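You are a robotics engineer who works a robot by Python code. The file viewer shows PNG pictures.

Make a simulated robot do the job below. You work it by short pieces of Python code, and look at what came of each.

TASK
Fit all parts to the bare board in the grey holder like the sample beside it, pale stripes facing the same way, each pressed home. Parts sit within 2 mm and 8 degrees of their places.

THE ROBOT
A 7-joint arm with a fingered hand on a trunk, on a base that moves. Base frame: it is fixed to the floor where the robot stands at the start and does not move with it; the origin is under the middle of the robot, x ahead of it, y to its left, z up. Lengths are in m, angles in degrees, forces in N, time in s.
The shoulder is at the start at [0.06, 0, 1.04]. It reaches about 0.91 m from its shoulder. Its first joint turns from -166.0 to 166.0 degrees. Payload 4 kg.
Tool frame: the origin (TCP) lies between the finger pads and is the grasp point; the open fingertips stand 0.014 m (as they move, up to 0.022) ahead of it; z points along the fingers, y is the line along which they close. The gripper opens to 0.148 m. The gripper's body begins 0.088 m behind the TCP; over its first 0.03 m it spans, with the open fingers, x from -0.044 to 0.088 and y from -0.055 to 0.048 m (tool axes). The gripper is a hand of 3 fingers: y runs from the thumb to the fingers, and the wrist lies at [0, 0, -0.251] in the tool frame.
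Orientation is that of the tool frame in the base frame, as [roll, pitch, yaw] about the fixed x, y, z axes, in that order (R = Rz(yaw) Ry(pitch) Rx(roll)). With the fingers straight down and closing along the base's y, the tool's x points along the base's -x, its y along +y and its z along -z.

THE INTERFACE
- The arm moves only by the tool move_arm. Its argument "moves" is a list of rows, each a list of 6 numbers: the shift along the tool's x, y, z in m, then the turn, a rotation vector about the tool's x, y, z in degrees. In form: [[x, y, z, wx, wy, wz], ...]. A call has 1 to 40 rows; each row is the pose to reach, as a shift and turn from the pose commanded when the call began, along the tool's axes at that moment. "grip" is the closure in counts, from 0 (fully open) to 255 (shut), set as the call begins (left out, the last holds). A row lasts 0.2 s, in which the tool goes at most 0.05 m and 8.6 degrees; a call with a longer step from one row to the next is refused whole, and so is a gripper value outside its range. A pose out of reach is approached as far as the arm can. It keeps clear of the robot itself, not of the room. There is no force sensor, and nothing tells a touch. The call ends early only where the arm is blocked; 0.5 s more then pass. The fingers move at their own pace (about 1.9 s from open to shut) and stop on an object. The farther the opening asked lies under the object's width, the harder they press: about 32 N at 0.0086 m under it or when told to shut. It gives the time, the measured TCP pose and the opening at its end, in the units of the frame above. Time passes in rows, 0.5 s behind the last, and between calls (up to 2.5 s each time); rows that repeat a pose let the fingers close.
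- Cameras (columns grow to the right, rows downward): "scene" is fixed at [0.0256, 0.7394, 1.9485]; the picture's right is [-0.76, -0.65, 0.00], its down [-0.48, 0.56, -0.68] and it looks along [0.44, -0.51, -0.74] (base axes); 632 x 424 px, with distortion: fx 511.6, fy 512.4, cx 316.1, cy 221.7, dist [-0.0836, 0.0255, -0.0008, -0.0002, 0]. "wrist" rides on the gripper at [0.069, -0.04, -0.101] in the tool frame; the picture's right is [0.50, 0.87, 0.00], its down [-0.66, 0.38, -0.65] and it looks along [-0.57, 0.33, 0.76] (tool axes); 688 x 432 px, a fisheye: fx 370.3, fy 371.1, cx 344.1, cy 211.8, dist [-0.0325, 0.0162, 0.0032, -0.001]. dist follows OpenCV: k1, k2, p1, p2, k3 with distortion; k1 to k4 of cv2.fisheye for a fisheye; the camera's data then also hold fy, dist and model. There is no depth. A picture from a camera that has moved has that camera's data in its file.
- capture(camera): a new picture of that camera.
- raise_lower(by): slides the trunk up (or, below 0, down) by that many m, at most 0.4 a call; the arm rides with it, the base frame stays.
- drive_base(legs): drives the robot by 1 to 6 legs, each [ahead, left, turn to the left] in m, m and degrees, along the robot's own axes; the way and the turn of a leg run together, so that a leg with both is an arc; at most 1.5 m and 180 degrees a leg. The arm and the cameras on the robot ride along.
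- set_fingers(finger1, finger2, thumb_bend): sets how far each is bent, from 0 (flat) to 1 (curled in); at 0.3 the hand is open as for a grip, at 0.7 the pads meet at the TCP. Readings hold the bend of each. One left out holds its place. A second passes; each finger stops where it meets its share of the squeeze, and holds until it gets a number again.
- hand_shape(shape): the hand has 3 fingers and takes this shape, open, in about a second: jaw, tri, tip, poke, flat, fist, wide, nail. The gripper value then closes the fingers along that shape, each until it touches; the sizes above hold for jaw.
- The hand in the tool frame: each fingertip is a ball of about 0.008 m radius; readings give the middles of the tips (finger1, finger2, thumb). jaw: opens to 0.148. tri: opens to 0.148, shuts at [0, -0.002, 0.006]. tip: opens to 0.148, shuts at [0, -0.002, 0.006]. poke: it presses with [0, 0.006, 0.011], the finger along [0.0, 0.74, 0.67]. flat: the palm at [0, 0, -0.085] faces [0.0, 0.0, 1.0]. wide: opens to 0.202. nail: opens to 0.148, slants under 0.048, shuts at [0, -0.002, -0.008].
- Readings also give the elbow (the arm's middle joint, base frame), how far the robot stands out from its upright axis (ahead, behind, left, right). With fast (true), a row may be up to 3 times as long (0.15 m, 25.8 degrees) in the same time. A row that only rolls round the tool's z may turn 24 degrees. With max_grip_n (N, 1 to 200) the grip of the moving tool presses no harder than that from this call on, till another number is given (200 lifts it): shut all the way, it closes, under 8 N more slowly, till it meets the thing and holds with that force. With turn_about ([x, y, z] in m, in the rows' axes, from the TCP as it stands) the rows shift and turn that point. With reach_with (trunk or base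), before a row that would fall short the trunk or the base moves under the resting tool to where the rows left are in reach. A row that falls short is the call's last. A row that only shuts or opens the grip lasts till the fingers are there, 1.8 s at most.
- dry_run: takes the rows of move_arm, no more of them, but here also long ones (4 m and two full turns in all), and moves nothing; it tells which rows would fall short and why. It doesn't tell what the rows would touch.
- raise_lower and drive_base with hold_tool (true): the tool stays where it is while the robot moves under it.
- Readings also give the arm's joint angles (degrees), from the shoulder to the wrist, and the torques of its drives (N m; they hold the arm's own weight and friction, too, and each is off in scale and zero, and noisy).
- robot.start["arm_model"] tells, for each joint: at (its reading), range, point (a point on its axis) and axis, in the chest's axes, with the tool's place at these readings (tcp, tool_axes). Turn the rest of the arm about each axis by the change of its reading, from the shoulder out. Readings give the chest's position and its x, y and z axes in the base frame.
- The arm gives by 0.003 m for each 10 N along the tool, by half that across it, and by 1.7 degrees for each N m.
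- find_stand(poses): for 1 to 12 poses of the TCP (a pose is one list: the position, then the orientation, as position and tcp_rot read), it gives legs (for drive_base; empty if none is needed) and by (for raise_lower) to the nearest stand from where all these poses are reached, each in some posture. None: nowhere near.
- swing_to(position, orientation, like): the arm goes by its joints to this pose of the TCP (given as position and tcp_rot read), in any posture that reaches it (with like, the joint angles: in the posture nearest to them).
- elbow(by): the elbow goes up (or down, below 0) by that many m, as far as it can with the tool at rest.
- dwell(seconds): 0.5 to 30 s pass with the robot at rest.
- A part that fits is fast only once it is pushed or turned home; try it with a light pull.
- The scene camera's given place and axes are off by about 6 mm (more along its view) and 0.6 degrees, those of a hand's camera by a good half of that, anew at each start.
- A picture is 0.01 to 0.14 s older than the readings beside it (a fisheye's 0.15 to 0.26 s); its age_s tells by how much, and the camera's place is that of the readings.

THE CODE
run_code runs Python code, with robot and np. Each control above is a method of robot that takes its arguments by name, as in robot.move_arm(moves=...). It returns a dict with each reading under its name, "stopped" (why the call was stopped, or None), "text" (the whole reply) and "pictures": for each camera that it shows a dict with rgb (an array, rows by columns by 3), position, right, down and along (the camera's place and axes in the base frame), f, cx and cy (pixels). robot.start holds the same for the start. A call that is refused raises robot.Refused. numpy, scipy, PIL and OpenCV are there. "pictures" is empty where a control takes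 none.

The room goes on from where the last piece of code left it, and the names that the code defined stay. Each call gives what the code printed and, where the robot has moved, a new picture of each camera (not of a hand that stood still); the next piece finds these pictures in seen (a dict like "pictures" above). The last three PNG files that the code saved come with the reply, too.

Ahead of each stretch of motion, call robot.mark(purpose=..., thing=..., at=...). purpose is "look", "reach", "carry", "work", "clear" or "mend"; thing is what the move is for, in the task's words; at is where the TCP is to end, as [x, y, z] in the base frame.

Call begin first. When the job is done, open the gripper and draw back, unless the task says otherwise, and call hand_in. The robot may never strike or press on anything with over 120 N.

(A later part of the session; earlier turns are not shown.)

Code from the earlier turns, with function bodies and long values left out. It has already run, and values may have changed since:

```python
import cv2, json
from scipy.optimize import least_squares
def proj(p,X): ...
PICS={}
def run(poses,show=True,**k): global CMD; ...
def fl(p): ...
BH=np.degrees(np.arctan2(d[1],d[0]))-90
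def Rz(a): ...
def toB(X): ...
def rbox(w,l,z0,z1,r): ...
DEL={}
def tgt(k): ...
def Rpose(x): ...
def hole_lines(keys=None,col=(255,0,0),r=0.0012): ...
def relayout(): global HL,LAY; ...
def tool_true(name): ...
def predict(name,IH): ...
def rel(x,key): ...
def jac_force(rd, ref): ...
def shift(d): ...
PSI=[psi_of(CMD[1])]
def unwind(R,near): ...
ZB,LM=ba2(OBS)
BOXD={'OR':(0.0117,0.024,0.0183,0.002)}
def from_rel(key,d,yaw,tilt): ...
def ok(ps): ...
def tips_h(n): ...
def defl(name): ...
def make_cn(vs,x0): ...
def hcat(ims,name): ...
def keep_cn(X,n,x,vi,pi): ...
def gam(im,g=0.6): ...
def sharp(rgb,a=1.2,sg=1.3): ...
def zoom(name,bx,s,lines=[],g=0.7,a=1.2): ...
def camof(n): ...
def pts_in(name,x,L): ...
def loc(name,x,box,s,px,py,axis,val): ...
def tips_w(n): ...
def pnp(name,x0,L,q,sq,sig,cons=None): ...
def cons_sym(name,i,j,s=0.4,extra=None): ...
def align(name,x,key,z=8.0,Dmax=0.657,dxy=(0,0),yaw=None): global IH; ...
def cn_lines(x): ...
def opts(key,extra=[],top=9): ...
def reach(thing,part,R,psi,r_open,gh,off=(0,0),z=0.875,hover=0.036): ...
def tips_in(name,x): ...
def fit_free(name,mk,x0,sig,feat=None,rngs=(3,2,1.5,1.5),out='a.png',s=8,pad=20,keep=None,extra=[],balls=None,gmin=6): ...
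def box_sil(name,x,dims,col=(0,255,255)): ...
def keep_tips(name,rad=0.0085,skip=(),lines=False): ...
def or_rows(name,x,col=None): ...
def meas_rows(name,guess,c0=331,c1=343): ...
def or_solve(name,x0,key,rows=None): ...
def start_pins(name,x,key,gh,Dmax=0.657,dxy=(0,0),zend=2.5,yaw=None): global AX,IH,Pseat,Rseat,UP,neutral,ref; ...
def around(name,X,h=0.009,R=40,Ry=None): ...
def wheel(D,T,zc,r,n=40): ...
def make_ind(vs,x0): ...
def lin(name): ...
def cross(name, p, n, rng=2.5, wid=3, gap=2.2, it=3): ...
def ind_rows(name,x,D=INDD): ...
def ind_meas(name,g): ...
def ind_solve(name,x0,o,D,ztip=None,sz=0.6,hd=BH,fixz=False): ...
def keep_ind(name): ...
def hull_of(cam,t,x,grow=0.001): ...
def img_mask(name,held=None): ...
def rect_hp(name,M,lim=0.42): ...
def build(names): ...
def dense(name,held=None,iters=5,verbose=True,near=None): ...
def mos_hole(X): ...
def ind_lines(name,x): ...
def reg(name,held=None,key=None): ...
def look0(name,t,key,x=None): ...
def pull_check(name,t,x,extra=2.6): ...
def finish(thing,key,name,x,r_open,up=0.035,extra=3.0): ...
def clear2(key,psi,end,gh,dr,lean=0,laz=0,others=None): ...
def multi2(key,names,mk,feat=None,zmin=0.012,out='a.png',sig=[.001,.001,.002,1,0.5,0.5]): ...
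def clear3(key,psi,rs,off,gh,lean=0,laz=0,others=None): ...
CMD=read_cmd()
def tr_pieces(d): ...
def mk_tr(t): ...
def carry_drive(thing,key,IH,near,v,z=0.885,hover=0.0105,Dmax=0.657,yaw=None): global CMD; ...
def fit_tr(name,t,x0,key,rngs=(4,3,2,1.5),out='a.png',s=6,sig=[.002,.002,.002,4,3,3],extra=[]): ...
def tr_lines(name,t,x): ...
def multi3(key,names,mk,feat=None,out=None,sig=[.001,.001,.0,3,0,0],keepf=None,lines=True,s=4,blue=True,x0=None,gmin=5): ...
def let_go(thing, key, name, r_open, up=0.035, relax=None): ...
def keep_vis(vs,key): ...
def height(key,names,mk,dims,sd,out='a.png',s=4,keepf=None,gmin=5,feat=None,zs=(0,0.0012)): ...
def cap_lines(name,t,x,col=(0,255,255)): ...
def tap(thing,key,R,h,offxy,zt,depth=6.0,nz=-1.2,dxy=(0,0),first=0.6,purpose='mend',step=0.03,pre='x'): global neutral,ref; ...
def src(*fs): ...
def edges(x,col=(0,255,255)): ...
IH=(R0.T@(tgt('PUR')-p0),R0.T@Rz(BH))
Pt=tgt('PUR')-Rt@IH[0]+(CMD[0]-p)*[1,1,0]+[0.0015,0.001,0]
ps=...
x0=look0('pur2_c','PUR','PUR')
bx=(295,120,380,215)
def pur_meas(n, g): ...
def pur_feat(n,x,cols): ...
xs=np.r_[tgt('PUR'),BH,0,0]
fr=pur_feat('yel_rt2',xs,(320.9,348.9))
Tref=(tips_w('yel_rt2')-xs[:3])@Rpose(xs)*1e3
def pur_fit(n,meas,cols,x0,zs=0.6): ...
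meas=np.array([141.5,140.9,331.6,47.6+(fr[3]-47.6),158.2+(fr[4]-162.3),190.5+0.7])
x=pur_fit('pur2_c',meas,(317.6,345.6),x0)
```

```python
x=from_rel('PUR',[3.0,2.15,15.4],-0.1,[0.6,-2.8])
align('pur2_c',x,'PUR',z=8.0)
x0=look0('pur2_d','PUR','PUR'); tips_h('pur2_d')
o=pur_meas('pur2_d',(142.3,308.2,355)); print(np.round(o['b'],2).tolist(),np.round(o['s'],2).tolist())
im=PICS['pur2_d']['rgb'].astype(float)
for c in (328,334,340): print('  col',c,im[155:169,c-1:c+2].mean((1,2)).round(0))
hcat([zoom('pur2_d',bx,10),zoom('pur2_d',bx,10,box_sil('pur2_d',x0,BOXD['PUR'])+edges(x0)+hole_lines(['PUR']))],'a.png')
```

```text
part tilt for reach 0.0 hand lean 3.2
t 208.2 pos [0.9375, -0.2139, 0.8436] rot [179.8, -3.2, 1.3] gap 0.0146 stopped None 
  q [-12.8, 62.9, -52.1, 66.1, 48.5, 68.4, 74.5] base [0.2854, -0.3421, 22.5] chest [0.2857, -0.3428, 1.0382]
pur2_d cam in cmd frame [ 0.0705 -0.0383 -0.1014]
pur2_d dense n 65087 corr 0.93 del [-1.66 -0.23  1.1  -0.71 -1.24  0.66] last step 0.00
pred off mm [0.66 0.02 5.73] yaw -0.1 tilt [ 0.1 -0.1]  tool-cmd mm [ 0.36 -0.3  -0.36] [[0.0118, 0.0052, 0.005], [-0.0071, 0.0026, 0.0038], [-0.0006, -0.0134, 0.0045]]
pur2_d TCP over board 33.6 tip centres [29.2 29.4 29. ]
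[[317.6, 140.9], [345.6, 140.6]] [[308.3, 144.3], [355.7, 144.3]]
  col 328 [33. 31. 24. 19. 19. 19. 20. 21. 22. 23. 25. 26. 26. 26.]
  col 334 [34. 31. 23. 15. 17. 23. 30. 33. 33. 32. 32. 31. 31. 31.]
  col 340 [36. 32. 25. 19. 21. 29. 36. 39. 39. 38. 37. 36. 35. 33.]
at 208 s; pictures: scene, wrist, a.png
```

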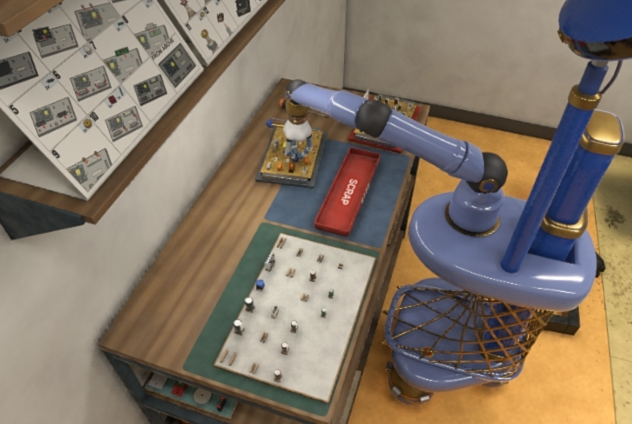

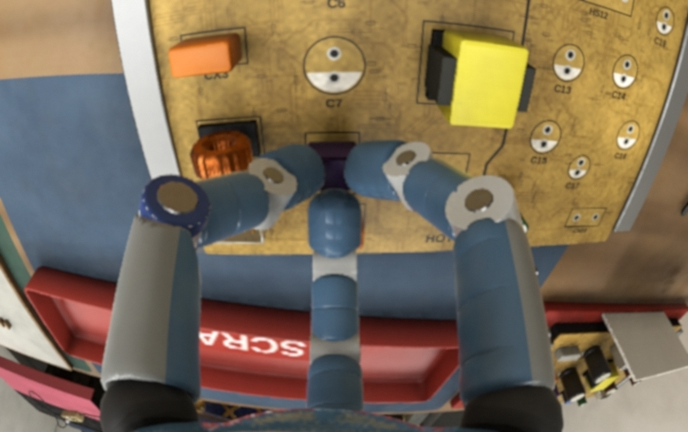

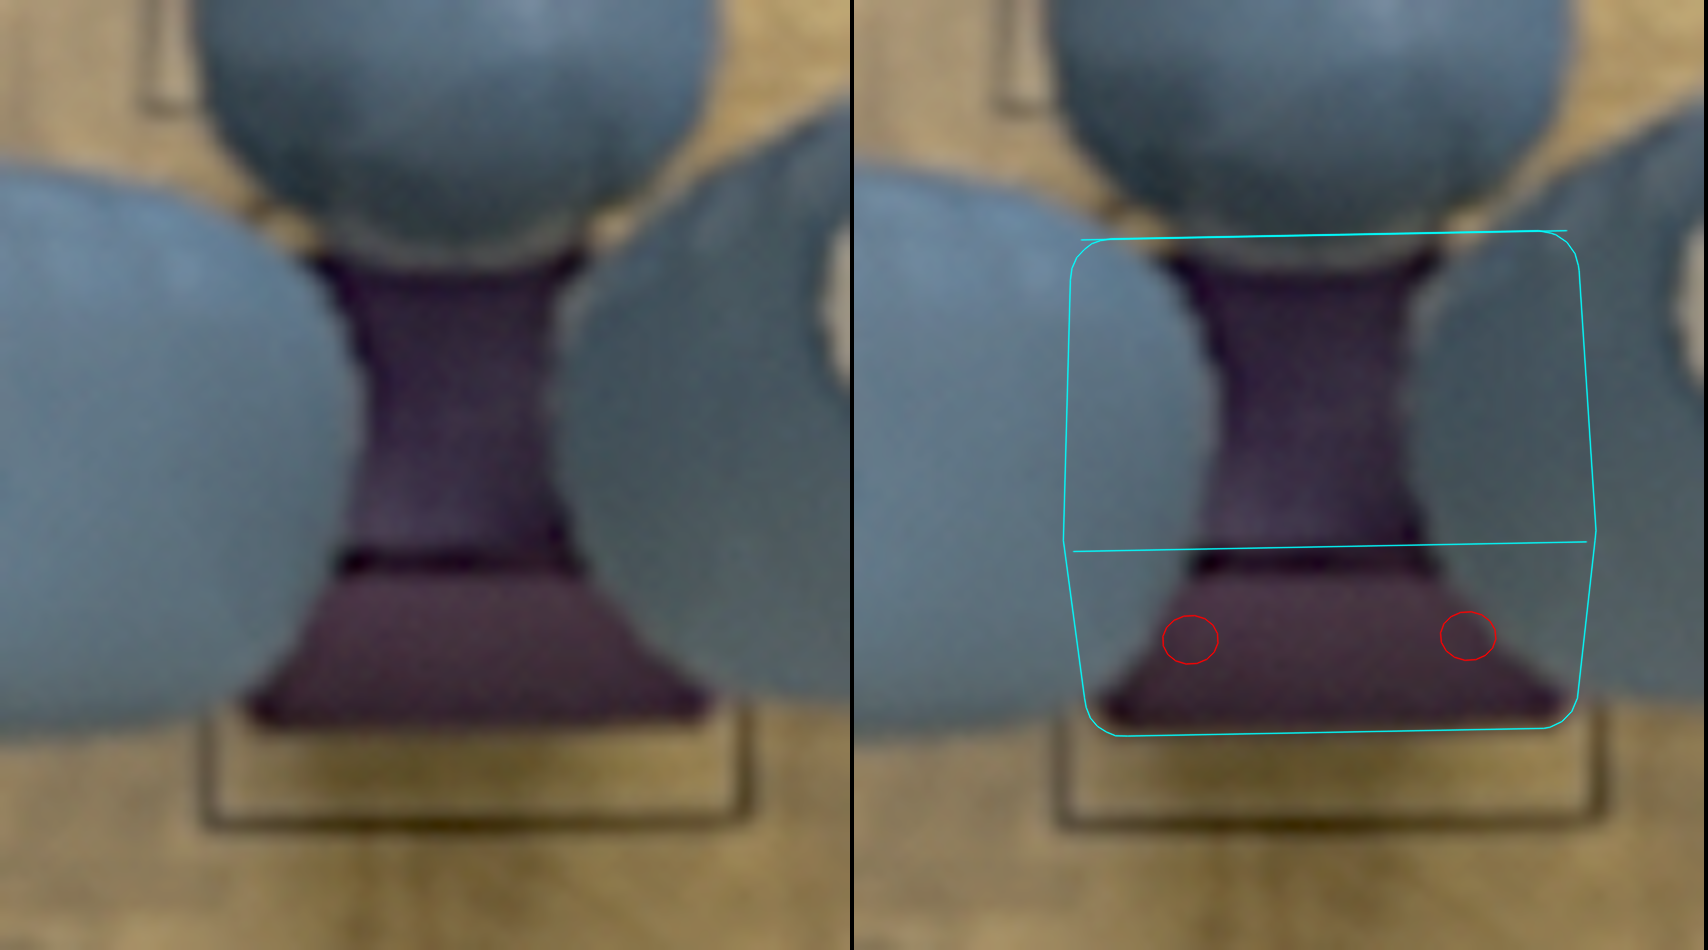

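```python
x=x0.copy()
start_pins('pur2_d',x,'PUR',0.0235,zend=2.5)
x0=look0('pur2_e','PUR','PUR'); defl('pur2_e')
o=pur_meas('pur2_e',(141.3,308.2,355)); print(np.round(o['b'],2).tolist(),np.round(o['s'],2).tolist())
im=PICS['pur2_e']['rgb'].astype(float)
for c in (328,334,340): print('  col',c,im[155:169,c-1:c+2].mean((1,2)).round(0))
hcat([zoom('pur2_e',bx,10),zoom('pur2_e',bx,10,box_sil('pur2_e',x0,BOXD['PUR'])+edges(x0)+hole_lines(['PUR']))],'a.png')
```

```text
part tilt for reach 0.0 hand lean 3.2
t 209.3 pos [0.9383, -0.2147, 0.8405] rot [179.2, -3.4, 1.7] gap 0.0149 stopped None 
  q [-13.2, 63.1, -52.1, 66.2, 48.2, 67.9, 74.4] base [0.2854, -0.3421, 22.5] chest [0.2855, -0.3429, 1.0382]
pur2_e cam in cmd frame [ 0.0693 -0.0406 -0.1018]
pur2_e dense n 65068 corr 0.93 del [-0.41  0.92 -0.79  1.76 -2.32 -0.56] last step 0.00
pred off mm [0.48 0.02 5.  ] yaw 0.3 tilt [-0.4 -0. ]  tool-cmd mm [ 0.84 -0.08  2.14] [[0.0118, 0.0052, 0.005], [-0.0071, 0.0026, 0.0038], [-0.0006, -0.0134, 0.0045]]
defl [0.48 0.22 2.5 ] F [-0.   0.2 -4.8]
pur2_e TCP over board 32.8 tip centres [28.6 28.7 28.1]
[[317.6, 140.7], [345.6, 140.6]] [[308.5, 143.3], [355.6, 143.3]]
  col 328 [34. 32. 27. 23. 22. 22. 23. 25. 25. 26. 27. 28. 28. 28.]
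  col 334 [34. 31. 25. 19. 19. 23. 28. 33. 34. 33. 33. 33. 32. 32.]
  col 340 [34. 32. 26. 21. 21. 27. 33. 38. 39. 39. 38. 38. 37. 36.]
at 209 s; pictures: scene, wrist, a.png
```

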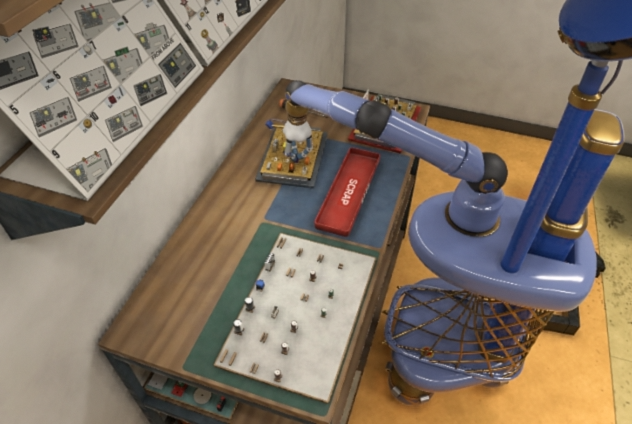

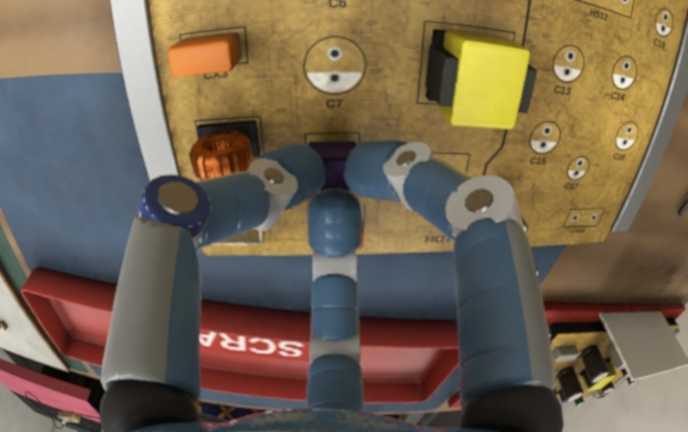

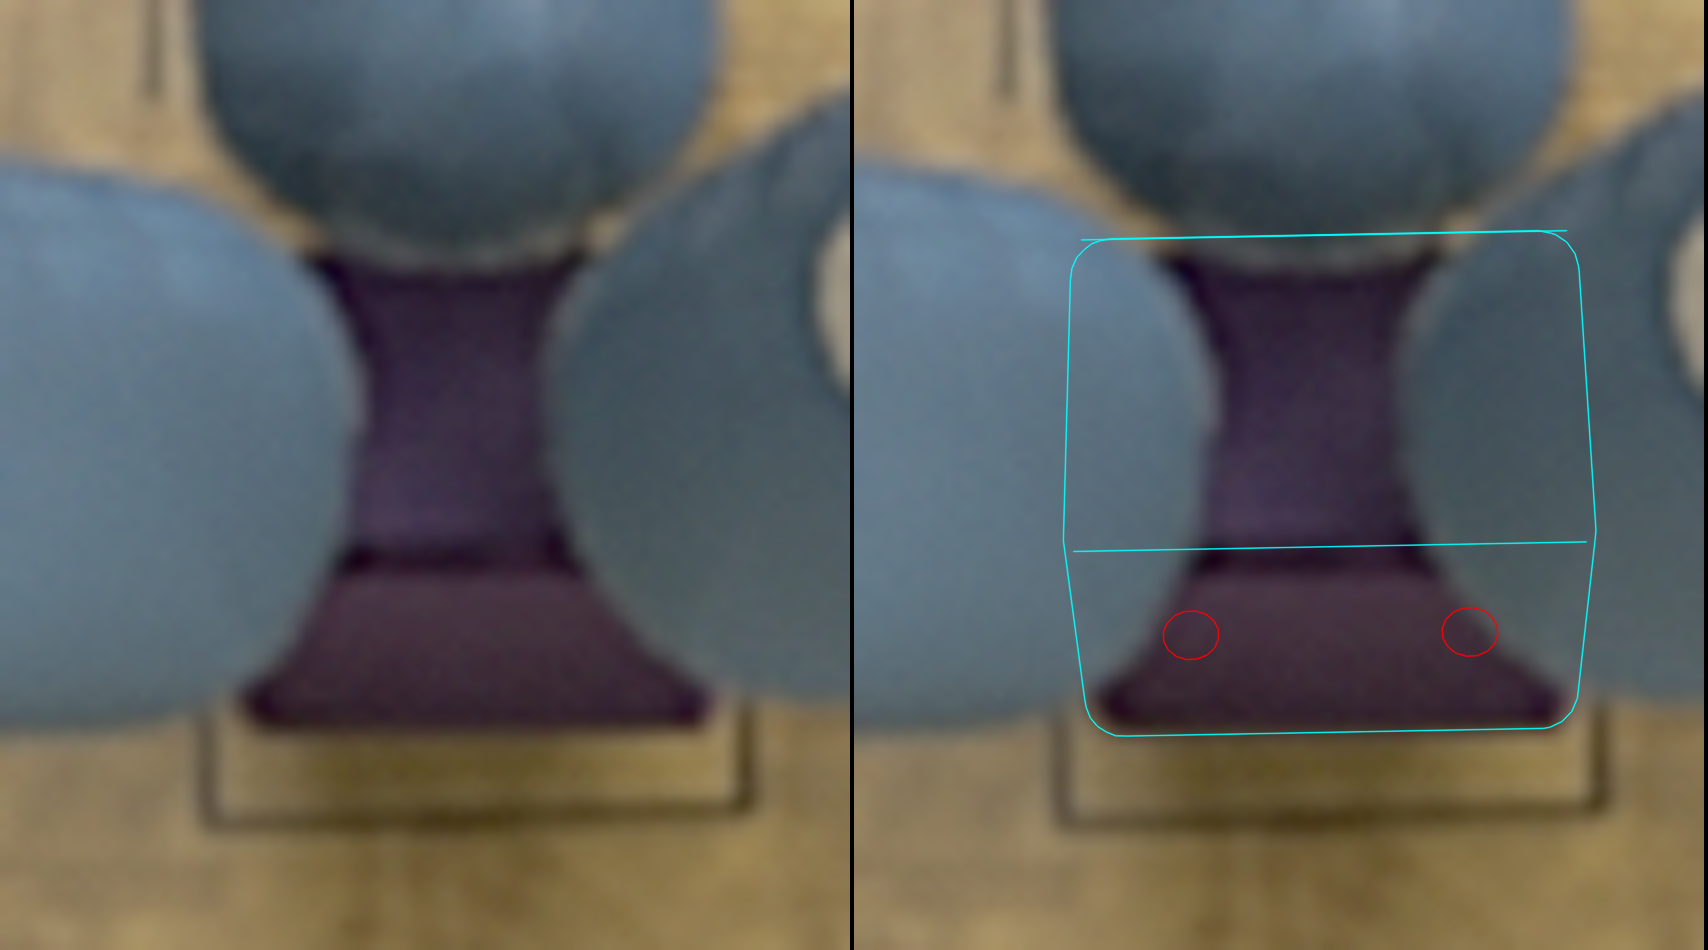

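```python
ps=[shift([0,0,0.0016]),shift([-0.0002,0,0.0031]),shift([-0.0007,0,0.0033]),shift([-0.0007,0,0.0018]),shift([-0.0006,0,0.0002])]
ok(ps); run(ps)
x0=look0('pur2_f','PUR','PUR'); defl('pur2_f')
o=pur_meas('pur2_f',(141.3,308.2,355)); print(np.round(o['b'],2).tolist(),np.round(o['s'],2).tolist())
im=PICS['pur2_f']['rgb'].astype(float)
for c in (328,334,340): print('  col',c,im[155:169,c-1:c+2].mean((1,2)).round(0))
hcat([zoom('pur2_f',bx,10),zoom('pur2_f',bx,10,box_sil('pur2_f',x0,BOXD['PUR'])+edges(x0)+hole_lines(['PUR']))],'a.png')
```

```text
t 210.4 pos [0.9379, -0.215, 0.8406] rot [179.2, -3.4, 1.7] gap 0.0146 stopped None 
  q [-13.2, 63.0, -52.1, 66.4, 48.1, 67.9, 74.3] base [0.2854, -0.3421, 22.5] chest [0.2856, -0.3428, 1.0383]
pur2_f cam in cmd frame [ 0.0694 -0.0407 -0.1017]
pur2_f dense n 64557 corr 0.93 del [-0.41  0.32  0.06  1.64 -2.16 -0.16] last step 0.01
pred off mm [-0.06 -0.02  4.07] yaw 0.3 tilt [-0.4 -0. ]  tool-cmd mm [ 0.9  -0.12  1.02] [[0.0118, 0.0052, 0.005], [-0.0071, 0.0026, 0.0038], [-0.0006, -0.0134, 0.0045]]
defl [0.54 0.18 1.38] F [ 1.  -0.8 -4.8]
pur2_f TCP over board 31.9 tip centres [27.7 27.7 27.2]
[[317.6, 139.9], [345.6, 140.0]] [[308.3, 143.3], [355.9, 143.3]]
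  col 328 [35. 33. 27. 23. 23. 23. 25. 28. 29. 29. 29. 30. 30. 29.]
  col 334 [34. 31. 25. 19. 18. 23. 29. 34. 37. 37. 36. 35. 34. 34.]
  col 340 [35. 33. 26. 21. 21. 26. 33. 39. 41. 42. 41. 40. 39. 37.]
at 210 s; pictures: scene, wrist, a.png
```

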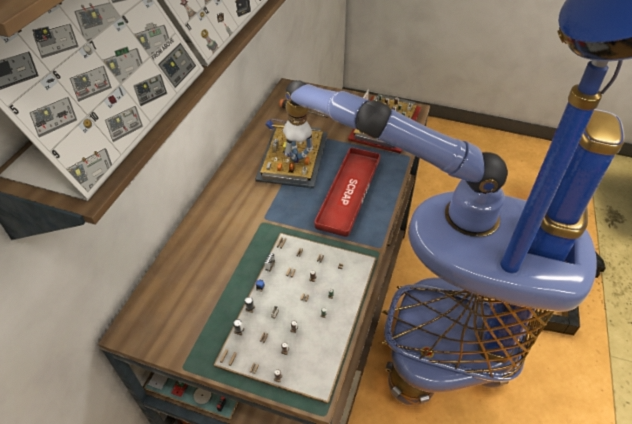

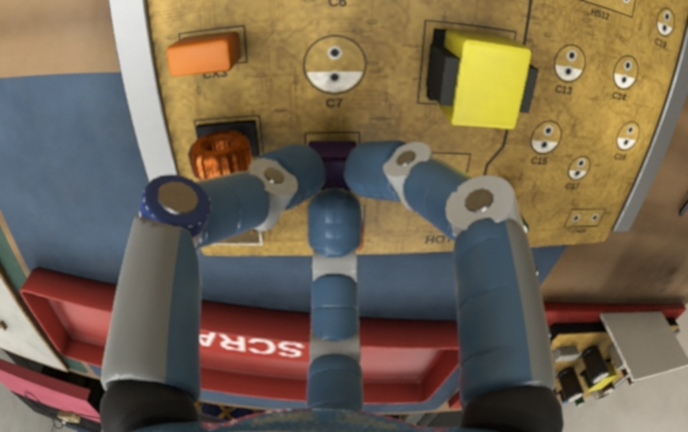

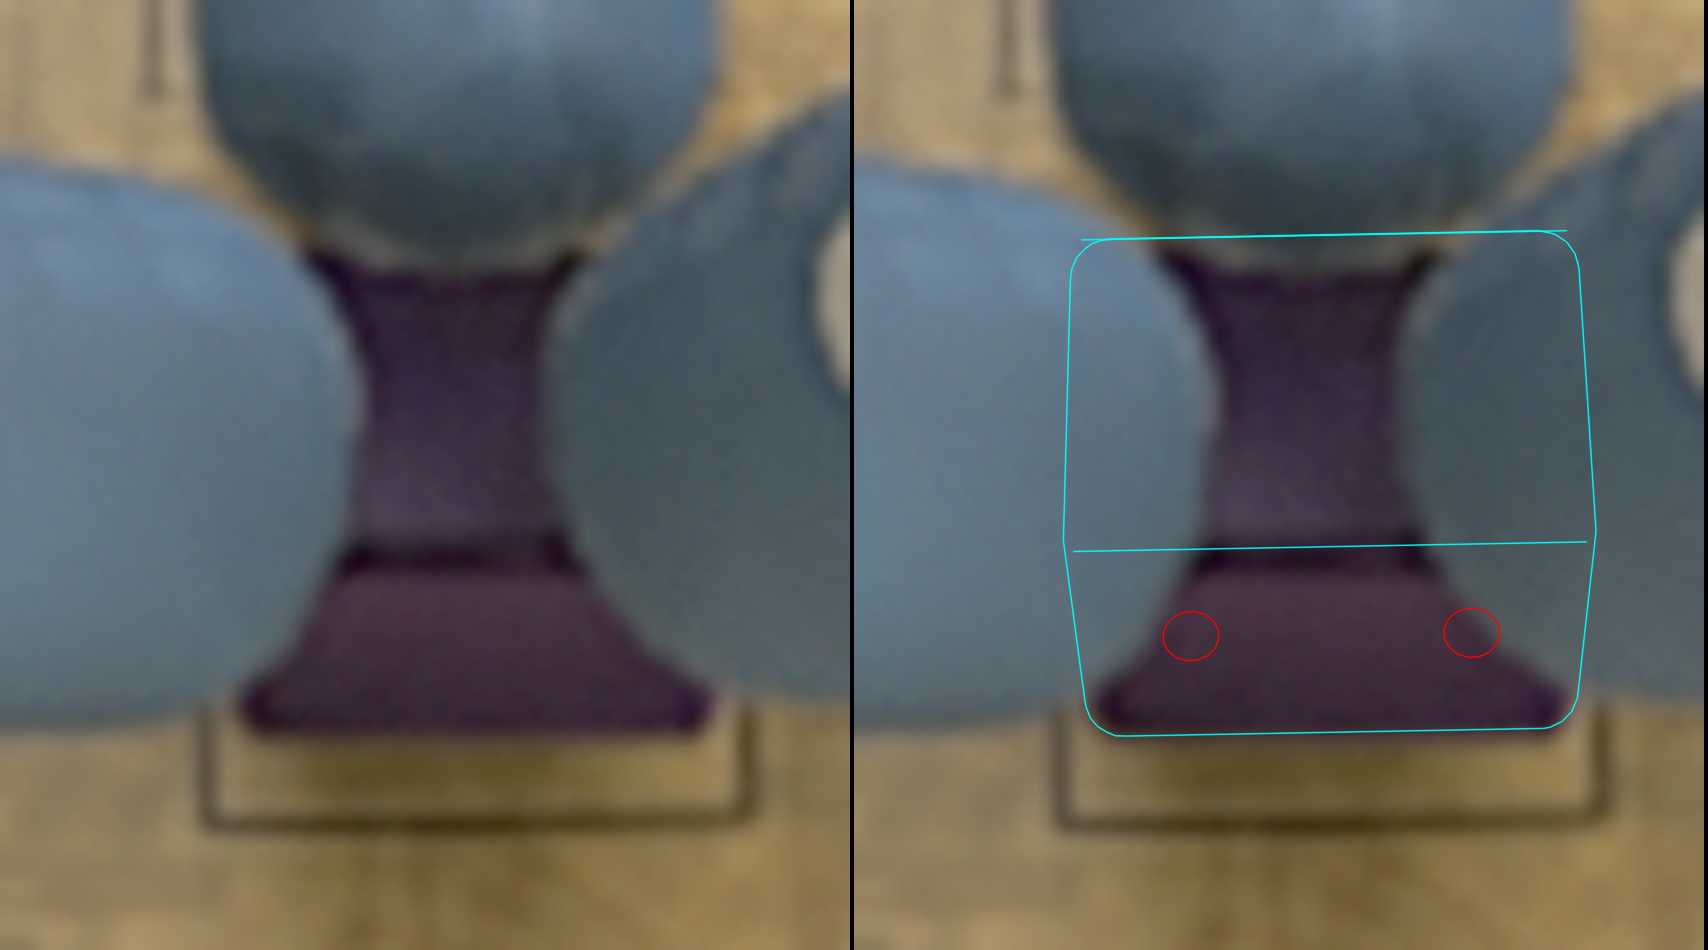

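```python
for n,b,rd,fa in(('pur2_d',(140.9,140.6,332.0),158.3,190.5),('pur2_e',(140.7,140.6,332.05),158.5,190.3),('pur2_f',(139.9,140.0,332.1),158.6,190.0)):
    meas=np.array([*b,49,rd+(fr[4]-162.3),fa+0.7]); xx=pur_fit(n,meas,(317.6,345.6),predict(n,IH))
    pin=np.array([[0,.006,-.0057],[0,-.006,-.0057]])@Rpose(xx).T+xx[:3]; print('   pins',((toB(pin)-np.array([HL[('PUR',0)],HL[('PUR',1)]]))*1e3).round(2).tolist())
print([k for k in PICS if k.startswith('pur')])
for n in [k for k in PICS if k.startswith('pur_') and k in DEL]:
    w=PICS[n]; print(n,((tool_true(n)[0]-w['cmd'][0])@Rz(BH)*1e3).round(2),(toB(tool_true(n)[0])[0]*1e3).round(1),(jac_force(w['read'],PICS['pur_a']['read'])@Rz(BH)).round(1) if 'pur_a' in PICS else '')
```

```text
pur2_d off mm [ 0.99 -0.05  5.68] yaw -0.6 tilt [ 0.2 -1.6] sd [0.29 0.25 0.58] [1.3 1.3 1.1] res [ 0.1  0.1  0.2  0.1  0.1 -0.5 -0.1  1.4 -0.7]
tips in part [[5.6, -11.6, 23.5], [-9.6, -0.0, 24.0], [3.9, 10.7, 23.2]]
   pins [[1.18, -0.0, 0.01], [1.12, -0.04, -0.04]]
pur2_e off mm [ 0.87 -0.04  4.87] yaw -0.6 tilt [-0.4 -2. ] sd [0.29 0.25 0.58] [1.3 1.3 1.1] res [ 0.1  0.   0.2  0.1  0.  -0.3 -0.1  1.3 -0.8]
tips in part [[5.8, -11.6, 23.5], [-9.5, -0.1, 24.1], [4.0, 10.7, 23.2]]
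   pins [[1.09, -0.06, -0.86], [1.04, -0.1, -0.78]]
pur2_f off mm [ 0.7  -0.08  3.87] yaw -1.0 tilt [-0.5 -3.4] sd [0.29 0.26 0.58] [1.3 1.3 1.1] res [ 0.1  0.1  0.2  0.2  0.  -0.5 -0.1  1.3 -0.8]
tips in part [[6.1, -11.6, 23.4], [-9.3, -0.2, 24.5], [4.1, 10.7, 23.2]]
   pins [[1.11, -0.11, -1.86], [0.97, -0.15, -1.77]]
['pur_h', 'pur_g', 'pur_c', 'pur_p', 'pur_p2', 'pur_p3', 'pur_p4', 'pur_p4u', 'pur_r', 'pur_rt', 'pur_r2', 'pur2_a', 'pur2_b', 'pur2_c', 'pur2_d', 'pur2_e', 'pur2_f']
pur_p [-0.55 -1.16 -1.64] [-24.4  52.2  27.6] 
pur_p2 [-0.38 -1.2   0.82] [-24.2  52.5  23.3] 
pur_p3 [ 0.08 -0.94  1.27] [-24.   52.5  20.8] 
pur_p4 [ 0.23 -1.25  3.69] [-23.9  52.2  16.8] 
pur_p4u [ 0.21 -1.19 -4.7 ] [-23.6  52.2  18.2] 
pur_r [ 1.4  -0.59 -0.86] [-22.4  52.8  52. ] 
pur_rt [1.05 0.35 5.51] [-60.4  52.8  34. ] 
pur_r2 [ 0.69 -0.83 -1.31] [-60.7  51.6  58.7]
at 210 s; pictures: none, as the robot has not moved
```

```python
ps=[shift([0,0,0.002]),shift([-0.0002,0,0.0043]),shift([-0.0004,0,0.0048])]
ok(ps); run(ps)
def pur_look(n,g=140.5):
    x0=look0(n,'PUR','PUR'); defl(n)
    o=pur_meas(n,(g,308.2,355)); im=PICS[n]['rgb'].astype(float); pr=im[155:166,332:342].mean((1,2)); i=int(np.argmin(pr[:9])); d=(pr[i-1]-pr[i+1])/(2*(pr[i-1]-2*pr[i]+pr[i+1])); rd=155+i+d
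    print(np.round(o['b'],2).tolist(),np.round(o['s'],2).tolist(),'ridge %.2f'%rd)
    meas=np.array([o['b'][0][1],o['b'][1][1],(o['s'][0][0]+o['s'][1][0])/2,49,rd+(fr[4]-162.3),191.0]); xx=pur_fit(n,meas,(317.6,345.6),x0)
    pin=np.array([[0,.006,-.0057],[0,-.006,-.0057]])@Rpose(xx).T+xx[:3]; print('   pins',((toB(pin)-np.array([HL[('PUR',0)],HL[('PUR',1)]]))*1e3).round(2).tolist())
    hcat([zoom(n,bx,10),zoom(n,bx,10,box_sil(n,xx,BOXD['PUR'])+edges(xx)+hole_lines(['PUR']))],'a.png'); return xx
x=pur_look('pur2_g')
```

```text
t 211.4 pos [0.9366, -0.2155, 0.8423] rot [179.2, -3.2, 1.8] gap 0.0146 stopped None 
  q [-13.6, 63.3, -53.2, 66.6, 49.1, 68.5, 73.8] base [0.2854, -0.3421, 22.5] chest [0.2885, -0.3432, 1.0387]
pur2_g cam in cmd frame [ 0.0696 -0.0391 -0.0991]
pur2_g dense n 64462 corr 0.93 del [-1.86 -0.67  1.    0.49 -1.16  1.48] last step 0.00
pred off mm [-0.96 -0.08  4.94] yaw 0.3 tilt [-0.4  0. ]  tool-cmd mm [ 0.44 -0.2  -2.91] [[0.0118, 0.0052, 0.005], [-0.0071, 0.0026, 0.0038], [-0.0006, -0.0134, 0.0045]]
defl [ 0.08  0.1  -2.55] F [ 1.7 -1.1  4. ]
pur2_g TCP over board 32.8 tip centres [28.5 28.6 28.1]
[[317.6, 138.9], [345.6, 138.7]] [[308.2, 142.5], [356.1, 142.5]] ridge 158.70
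pur2_g off mm [ 0.5  -0.2   4.79] yaw -0.3 tilt [-0.4 -5.4] sd [0.29 0.26 0.59] [1.3 1.3 1.1] res [ 0.3  0.3  0.2  0.3  0.1 -1.7 -0.4  1.2 -0.7]
tips in part [[6.1, -11.6, 23.2], [-9.1, -0.0, 24.8], [4.4, 10.7, 23.1]]
   pins [[1.04, -0.22, -0.92], [1.04, -0.27, -0.84]]
at 211 s; pictures: scene, wrist, a.png
```

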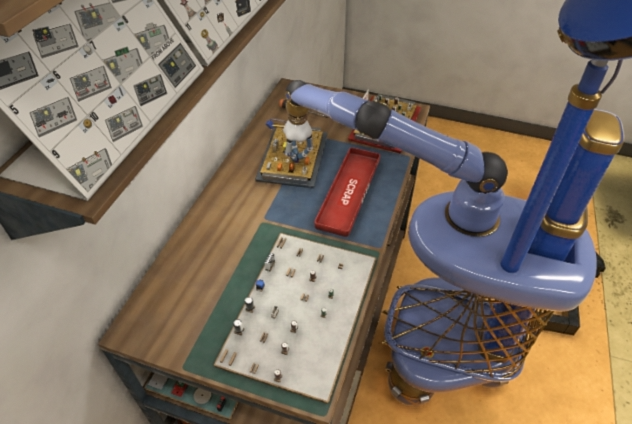

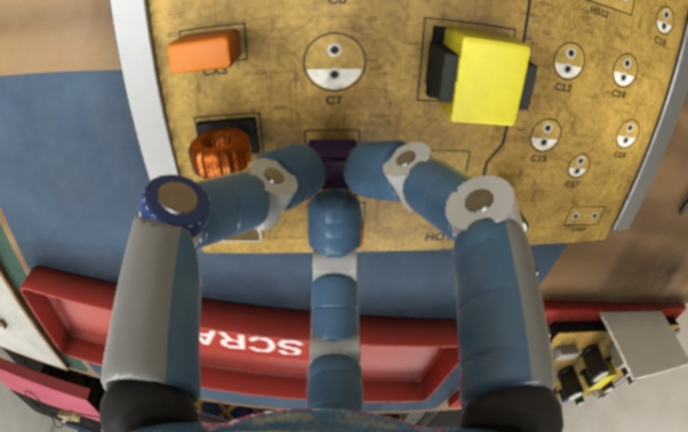

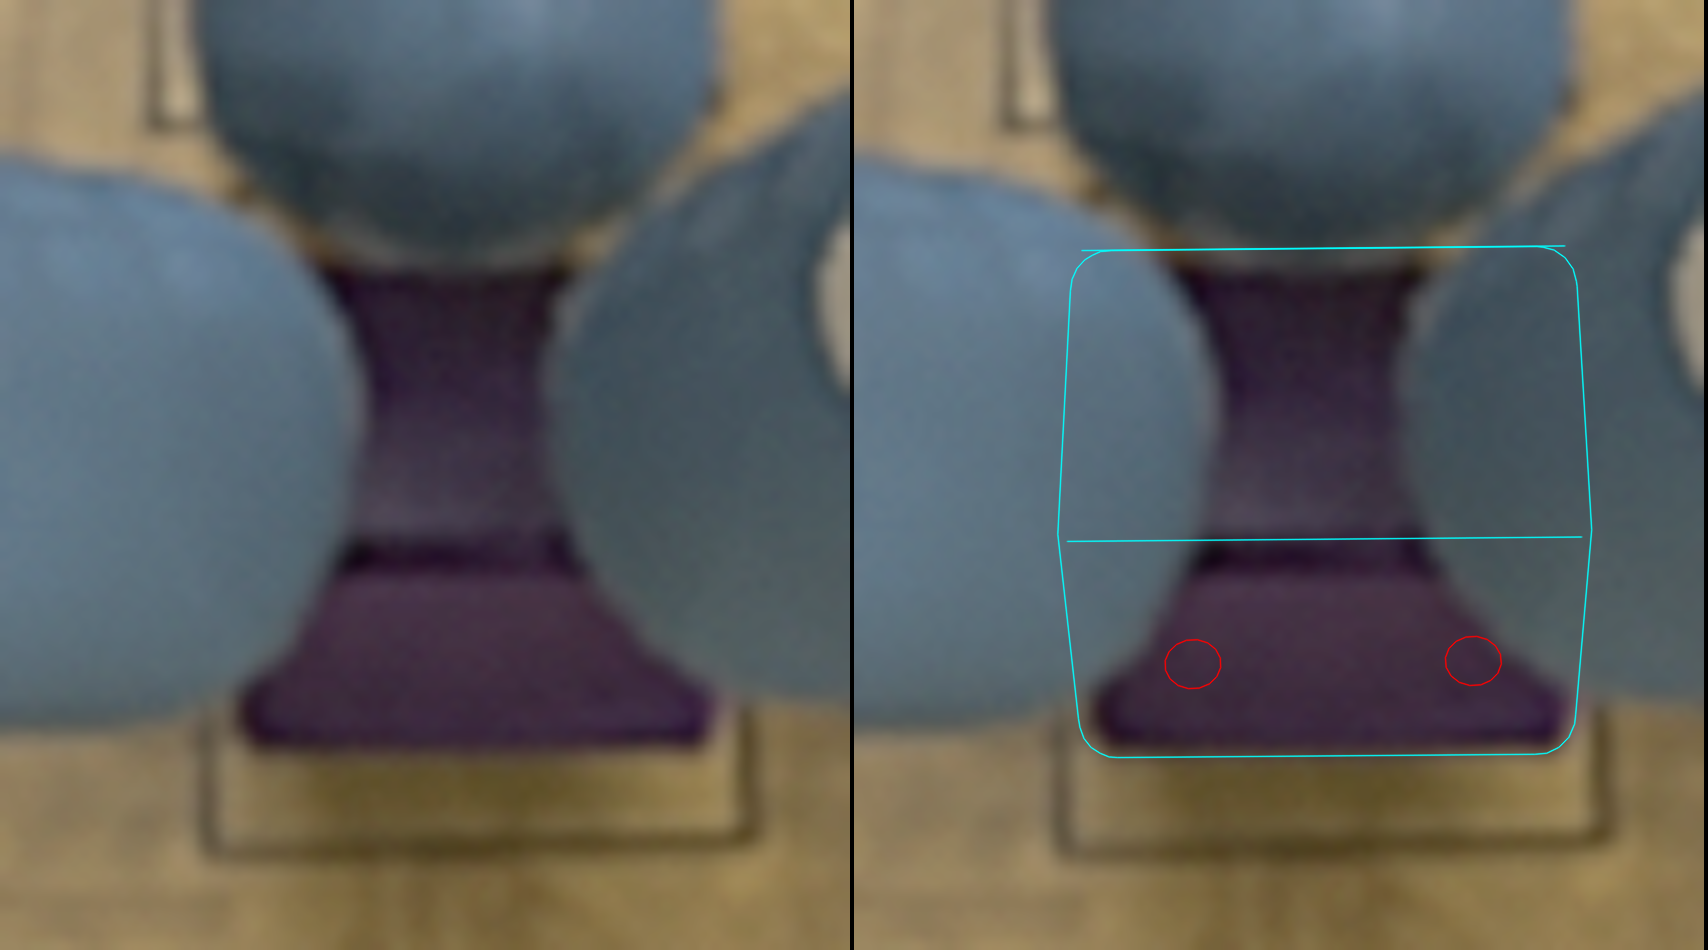

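```python
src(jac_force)
pv=None
for n in PICS:
    if n in DEL and 'cmd' in PICS[n] and n.split('_')[0] in('hs1','con3','or2','ind','yel','pur','pur2'):
        w=PICS[n]; t=tool_true(n)[0]; F_=(jac_force(w['read'],PICS[pv]['read'])@Rz(BH)).round(1) if pv and np.linalg.norm(w['cmd'][0]-PICS[pv]['cmd'][0])<0.02 else ''
        print('%-9s'%n,'t %.1f'%w['read']['clock'],'cmd z %.1f'%((w['cmd'][0][2]-ZB)*1e3),'true z %.1f'%((t[2]-ZB)*1e3),'true-cmd',((t-w['cmd'][0])@Rz(BH)*1e3).round(1),'read-cmd',((np.array(w['read']['position'])-w['cmd'][0])@Rz(BH)*1e3).round(1),'dF',F_); pv=n
```

```text
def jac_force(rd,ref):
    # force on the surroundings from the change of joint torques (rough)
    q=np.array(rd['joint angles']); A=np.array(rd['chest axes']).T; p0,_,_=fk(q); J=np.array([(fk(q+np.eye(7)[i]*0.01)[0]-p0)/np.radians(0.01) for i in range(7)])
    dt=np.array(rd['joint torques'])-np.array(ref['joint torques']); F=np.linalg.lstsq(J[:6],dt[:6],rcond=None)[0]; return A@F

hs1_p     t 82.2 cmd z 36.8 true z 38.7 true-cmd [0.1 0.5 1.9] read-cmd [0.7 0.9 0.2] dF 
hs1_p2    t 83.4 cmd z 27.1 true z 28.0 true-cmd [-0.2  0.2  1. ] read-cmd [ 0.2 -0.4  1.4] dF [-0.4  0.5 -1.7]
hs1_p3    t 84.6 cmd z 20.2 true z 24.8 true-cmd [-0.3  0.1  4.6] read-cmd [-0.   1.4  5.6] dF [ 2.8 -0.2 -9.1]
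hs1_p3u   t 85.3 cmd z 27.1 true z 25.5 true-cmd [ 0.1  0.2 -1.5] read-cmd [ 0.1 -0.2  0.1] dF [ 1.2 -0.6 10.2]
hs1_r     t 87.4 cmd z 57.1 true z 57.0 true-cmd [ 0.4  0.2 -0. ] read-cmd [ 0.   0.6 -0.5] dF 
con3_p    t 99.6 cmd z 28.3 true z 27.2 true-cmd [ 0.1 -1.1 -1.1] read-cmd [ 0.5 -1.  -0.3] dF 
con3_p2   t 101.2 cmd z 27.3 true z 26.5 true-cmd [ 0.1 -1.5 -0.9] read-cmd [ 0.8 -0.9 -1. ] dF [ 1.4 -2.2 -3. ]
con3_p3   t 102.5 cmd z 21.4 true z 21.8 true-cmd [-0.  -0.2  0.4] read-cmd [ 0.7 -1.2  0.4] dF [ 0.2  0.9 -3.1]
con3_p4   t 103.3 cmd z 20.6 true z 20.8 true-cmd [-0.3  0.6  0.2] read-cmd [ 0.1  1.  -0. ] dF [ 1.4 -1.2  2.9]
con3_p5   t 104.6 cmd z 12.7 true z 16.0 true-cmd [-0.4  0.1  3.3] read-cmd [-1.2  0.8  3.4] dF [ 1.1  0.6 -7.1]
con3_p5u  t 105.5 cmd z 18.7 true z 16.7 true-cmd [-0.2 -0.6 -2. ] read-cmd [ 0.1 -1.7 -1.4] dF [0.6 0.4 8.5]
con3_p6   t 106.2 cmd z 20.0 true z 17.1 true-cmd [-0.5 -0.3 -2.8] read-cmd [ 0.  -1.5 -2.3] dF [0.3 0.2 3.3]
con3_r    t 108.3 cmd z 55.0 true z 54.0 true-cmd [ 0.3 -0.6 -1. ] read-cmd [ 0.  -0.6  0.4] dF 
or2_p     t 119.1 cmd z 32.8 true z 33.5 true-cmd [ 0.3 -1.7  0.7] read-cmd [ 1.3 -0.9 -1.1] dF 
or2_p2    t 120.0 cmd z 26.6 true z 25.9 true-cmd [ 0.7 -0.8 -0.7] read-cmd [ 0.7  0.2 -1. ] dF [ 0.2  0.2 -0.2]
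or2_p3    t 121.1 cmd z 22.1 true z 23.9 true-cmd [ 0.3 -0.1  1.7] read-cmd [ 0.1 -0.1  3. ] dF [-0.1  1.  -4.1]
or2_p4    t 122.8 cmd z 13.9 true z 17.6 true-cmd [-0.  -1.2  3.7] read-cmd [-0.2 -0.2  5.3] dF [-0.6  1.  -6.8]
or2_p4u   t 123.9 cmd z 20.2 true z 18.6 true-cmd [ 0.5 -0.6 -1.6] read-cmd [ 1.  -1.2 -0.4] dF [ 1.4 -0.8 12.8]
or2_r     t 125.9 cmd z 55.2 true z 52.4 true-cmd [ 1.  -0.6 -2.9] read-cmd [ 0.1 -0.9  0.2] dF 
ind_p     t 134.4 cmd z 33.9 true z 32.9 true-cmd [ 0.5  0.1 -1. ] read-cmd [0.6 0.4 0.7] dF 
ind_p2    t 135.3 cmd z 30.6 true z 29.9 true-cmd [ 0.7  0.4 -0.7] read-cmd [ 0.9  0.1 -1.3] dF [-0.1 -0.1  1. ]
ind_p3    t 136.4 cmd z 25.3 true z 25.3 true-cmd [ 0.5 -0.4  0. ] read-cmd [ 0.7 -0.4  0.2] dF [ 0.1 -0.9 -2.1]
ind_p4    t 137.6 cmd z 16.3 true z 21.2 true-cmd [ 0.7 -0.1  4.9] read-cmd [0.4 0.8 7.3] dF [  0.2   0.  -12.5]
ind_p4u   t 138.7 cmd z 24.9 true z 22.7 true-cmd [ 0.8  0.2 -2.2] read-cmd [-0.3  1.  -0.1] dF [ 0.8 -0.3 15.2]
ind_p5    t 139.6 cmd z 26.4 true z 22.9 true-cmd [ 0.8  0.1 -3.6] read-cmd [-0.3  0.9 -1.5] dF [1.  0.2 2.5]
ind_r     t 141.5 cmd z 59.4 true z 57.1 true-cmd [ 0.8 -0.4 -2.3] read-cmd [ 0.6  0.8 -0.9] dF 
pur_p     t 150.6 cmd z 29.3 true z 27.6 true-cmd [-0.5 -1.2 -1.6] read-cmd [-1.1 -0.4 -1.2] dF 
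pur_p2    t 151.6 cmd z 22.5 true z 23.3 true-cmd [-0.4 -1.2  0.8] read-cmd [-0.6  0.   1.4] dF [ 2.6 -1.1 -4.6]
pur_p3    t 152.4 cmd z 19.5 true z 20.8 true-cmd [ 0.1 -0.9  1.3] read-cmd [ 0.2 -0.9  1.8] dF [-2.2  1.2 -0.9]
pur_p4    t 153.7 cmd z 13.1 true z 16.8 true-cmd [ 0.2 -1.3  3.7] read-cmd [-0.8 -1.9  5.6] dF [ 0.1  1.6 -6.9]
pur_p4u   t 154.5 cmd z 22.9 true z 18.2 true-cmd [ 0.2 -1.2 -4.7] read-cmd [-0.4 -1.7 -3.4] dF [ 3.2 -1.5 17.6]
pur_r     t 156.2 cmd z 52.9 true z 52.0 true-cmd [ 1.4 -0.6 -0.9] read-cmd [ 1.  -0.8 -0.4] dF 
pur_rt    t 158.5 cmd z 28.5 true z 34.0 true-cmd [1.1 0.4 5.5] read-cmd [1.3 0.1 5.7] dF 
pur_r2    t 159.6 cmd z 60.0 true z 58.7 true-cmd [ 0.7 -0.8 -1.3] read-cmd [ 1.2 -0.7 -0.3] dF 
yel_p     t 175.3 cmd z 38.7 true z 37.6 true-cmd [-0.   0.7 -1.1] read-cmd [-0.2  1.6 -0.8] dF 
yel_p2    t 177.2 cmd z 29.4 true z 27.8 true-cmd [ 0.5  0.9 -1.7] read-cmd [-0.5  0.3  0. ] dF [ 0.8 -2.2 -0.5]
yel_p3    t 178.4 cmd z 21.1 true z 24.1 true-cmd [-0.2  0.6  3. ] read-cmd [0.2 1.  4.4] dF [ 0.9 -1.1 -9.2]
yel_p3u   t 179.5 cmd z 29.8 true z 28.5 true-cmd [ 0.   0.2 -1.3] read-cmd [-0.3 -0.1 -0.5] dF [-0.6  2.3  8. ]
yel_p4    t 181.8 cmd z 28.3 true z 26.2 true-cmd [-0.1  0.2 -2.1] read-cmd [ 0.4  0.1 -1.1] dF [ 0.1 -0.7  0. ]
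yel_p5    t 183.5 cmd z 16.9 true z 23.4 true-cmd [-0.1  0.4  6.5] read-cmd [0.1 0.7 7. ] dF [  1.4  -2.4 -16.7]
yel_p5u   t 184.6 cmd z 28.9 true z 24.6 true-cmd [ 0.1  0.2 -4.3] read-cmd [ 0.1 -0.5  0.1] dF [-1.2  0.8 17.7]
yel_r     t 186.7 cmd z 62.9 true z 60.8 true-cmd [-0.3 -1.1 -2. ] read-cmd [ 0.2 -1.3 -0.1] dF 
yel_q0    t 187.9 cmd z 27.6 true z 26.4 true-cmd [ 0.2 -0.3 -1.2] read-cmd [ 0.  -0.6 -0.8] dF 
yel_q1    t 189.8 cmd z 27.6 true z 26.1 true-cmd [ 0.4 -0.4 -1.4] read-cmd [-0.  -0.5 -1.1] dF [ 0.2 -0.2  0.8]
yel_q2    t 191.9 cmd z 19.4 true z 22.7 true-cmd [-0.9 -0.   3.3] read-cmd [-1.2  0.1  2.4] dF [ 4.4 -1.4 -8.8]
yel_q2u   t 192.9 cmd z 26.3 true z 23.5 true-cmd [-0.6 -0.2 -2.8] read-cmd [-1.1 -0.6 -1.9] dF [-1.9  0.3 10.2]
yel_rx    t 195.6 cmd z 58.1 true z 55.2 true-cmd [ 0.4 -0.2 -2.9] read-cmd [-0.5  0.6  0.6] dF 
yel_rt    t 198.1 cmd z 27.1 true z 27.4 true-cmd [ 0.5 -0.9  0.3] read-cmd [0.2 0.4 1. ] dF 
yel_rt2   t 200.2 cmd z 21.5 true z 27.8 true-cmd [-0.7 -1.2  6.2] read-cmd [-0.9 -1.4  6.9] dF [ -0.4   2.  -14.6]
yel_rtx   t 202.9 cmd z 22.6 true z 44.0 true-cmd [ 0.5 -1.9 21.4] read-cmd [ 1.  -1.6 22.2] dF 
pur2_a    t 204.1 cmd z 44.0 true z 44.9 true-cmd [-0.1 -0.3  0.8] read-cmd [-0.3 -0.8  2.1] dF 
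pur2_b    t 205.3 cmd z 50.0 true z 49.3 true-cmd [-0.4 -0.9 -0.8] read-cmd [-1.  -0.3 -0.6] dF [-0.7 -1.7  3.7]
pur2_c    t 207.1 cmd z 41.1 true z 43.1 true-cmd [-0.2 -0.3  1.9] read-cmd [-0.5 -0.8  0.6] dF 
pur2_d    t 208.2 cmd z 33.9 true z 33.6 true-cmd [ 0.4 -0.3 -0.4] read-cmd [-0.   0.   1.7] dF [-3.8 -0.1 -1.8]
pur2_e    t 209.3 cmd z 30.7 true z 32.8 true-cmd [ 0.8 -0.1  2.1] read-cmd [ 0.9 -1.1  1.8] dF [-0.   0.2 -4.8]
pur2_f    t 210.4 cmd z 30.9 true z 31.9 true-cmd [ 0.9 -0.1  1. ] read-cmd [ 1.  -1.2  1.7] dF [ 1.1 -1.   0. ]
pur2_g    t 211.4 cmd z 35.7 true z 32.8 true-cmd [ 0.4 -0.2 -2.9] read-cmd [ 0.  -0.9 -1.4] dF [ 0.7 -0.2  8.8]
at 211 s; pictures: none, as the robot has not moved
```

```python
robot.mark(purpose='mend',thing='purple part',at=fl(tool_true('pur2_g')[0]+Rz(BH)@[0.0014,0,-0.005]))
ps=[shift([0.0007,0,-0.0025]),shift([0.0012,0,-0.0048]),shift([0.0012,0,-0.0066]),shift([0.0012,0,-0.0076])]
ok(ps); run(ps)
x=pur_look('pur2_h',141)
```

```text
t 212.5 pos [0.9372, -0.214, 0.8389] rot [179.2, -3.4, 1.6] gap 0.0157 stopped None 
  q [-13.5, 63.7, -53.0, 66.4, 49.1, 68.1, 73.9] base [0.2853, -0.3421, 22.5] chest [0.2878, -0.3428, 1.038]
pur2_h cam in cmd frame [ 0.0685 -0.0399 -0.1022]
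pur2_h dense n 64259 corr 0.93 del [-0.17  1.04 -0.7   0.68 -0.19 -0.06] last step 0.00
pred off mm [-0.69 -0.47  2.91] yaw 0.3 tilt [-0.4  0.1]  tool-cmd mm [-0.49 -0.57  2.66] [[0.0118, 0.0052, 0.005], [-0.0071, 0.0026, 0.0038], [-0.0006, -0.0134, 0.0045]]
defl [-0.86 -0.27  3.02] F [ 3.4 -0.1 -4.7]
pur2_h TCP over board 30.8 tip centres [26.5 26.6 26. ]
[[317.6, 139.0], [345.6, 138.8]] [[306.8, 143.0], [354.7, 143.0]] ridge 158.54
pur2_h off mm [0.7  0.04 2.78] yaw -0.9 tilt [ 0.6 -5. ] sd [0.29 0.26 0.59] [1.3 1.3 1.1] res [ 0.4  0.2  0.3  0.3  0.1 -1.6 -0.4  1.6 -1. ]
tips in part [[6.1, -11.7, 23.4], [-9.2, -0.3, 24.7], [4.1, 10.5, 22.9]]
   pins [[1.25, 0.12, -2.83], [1.14, 0.08, -2.97]]
at 213 s; pictures: scene, wrist, a.png
```

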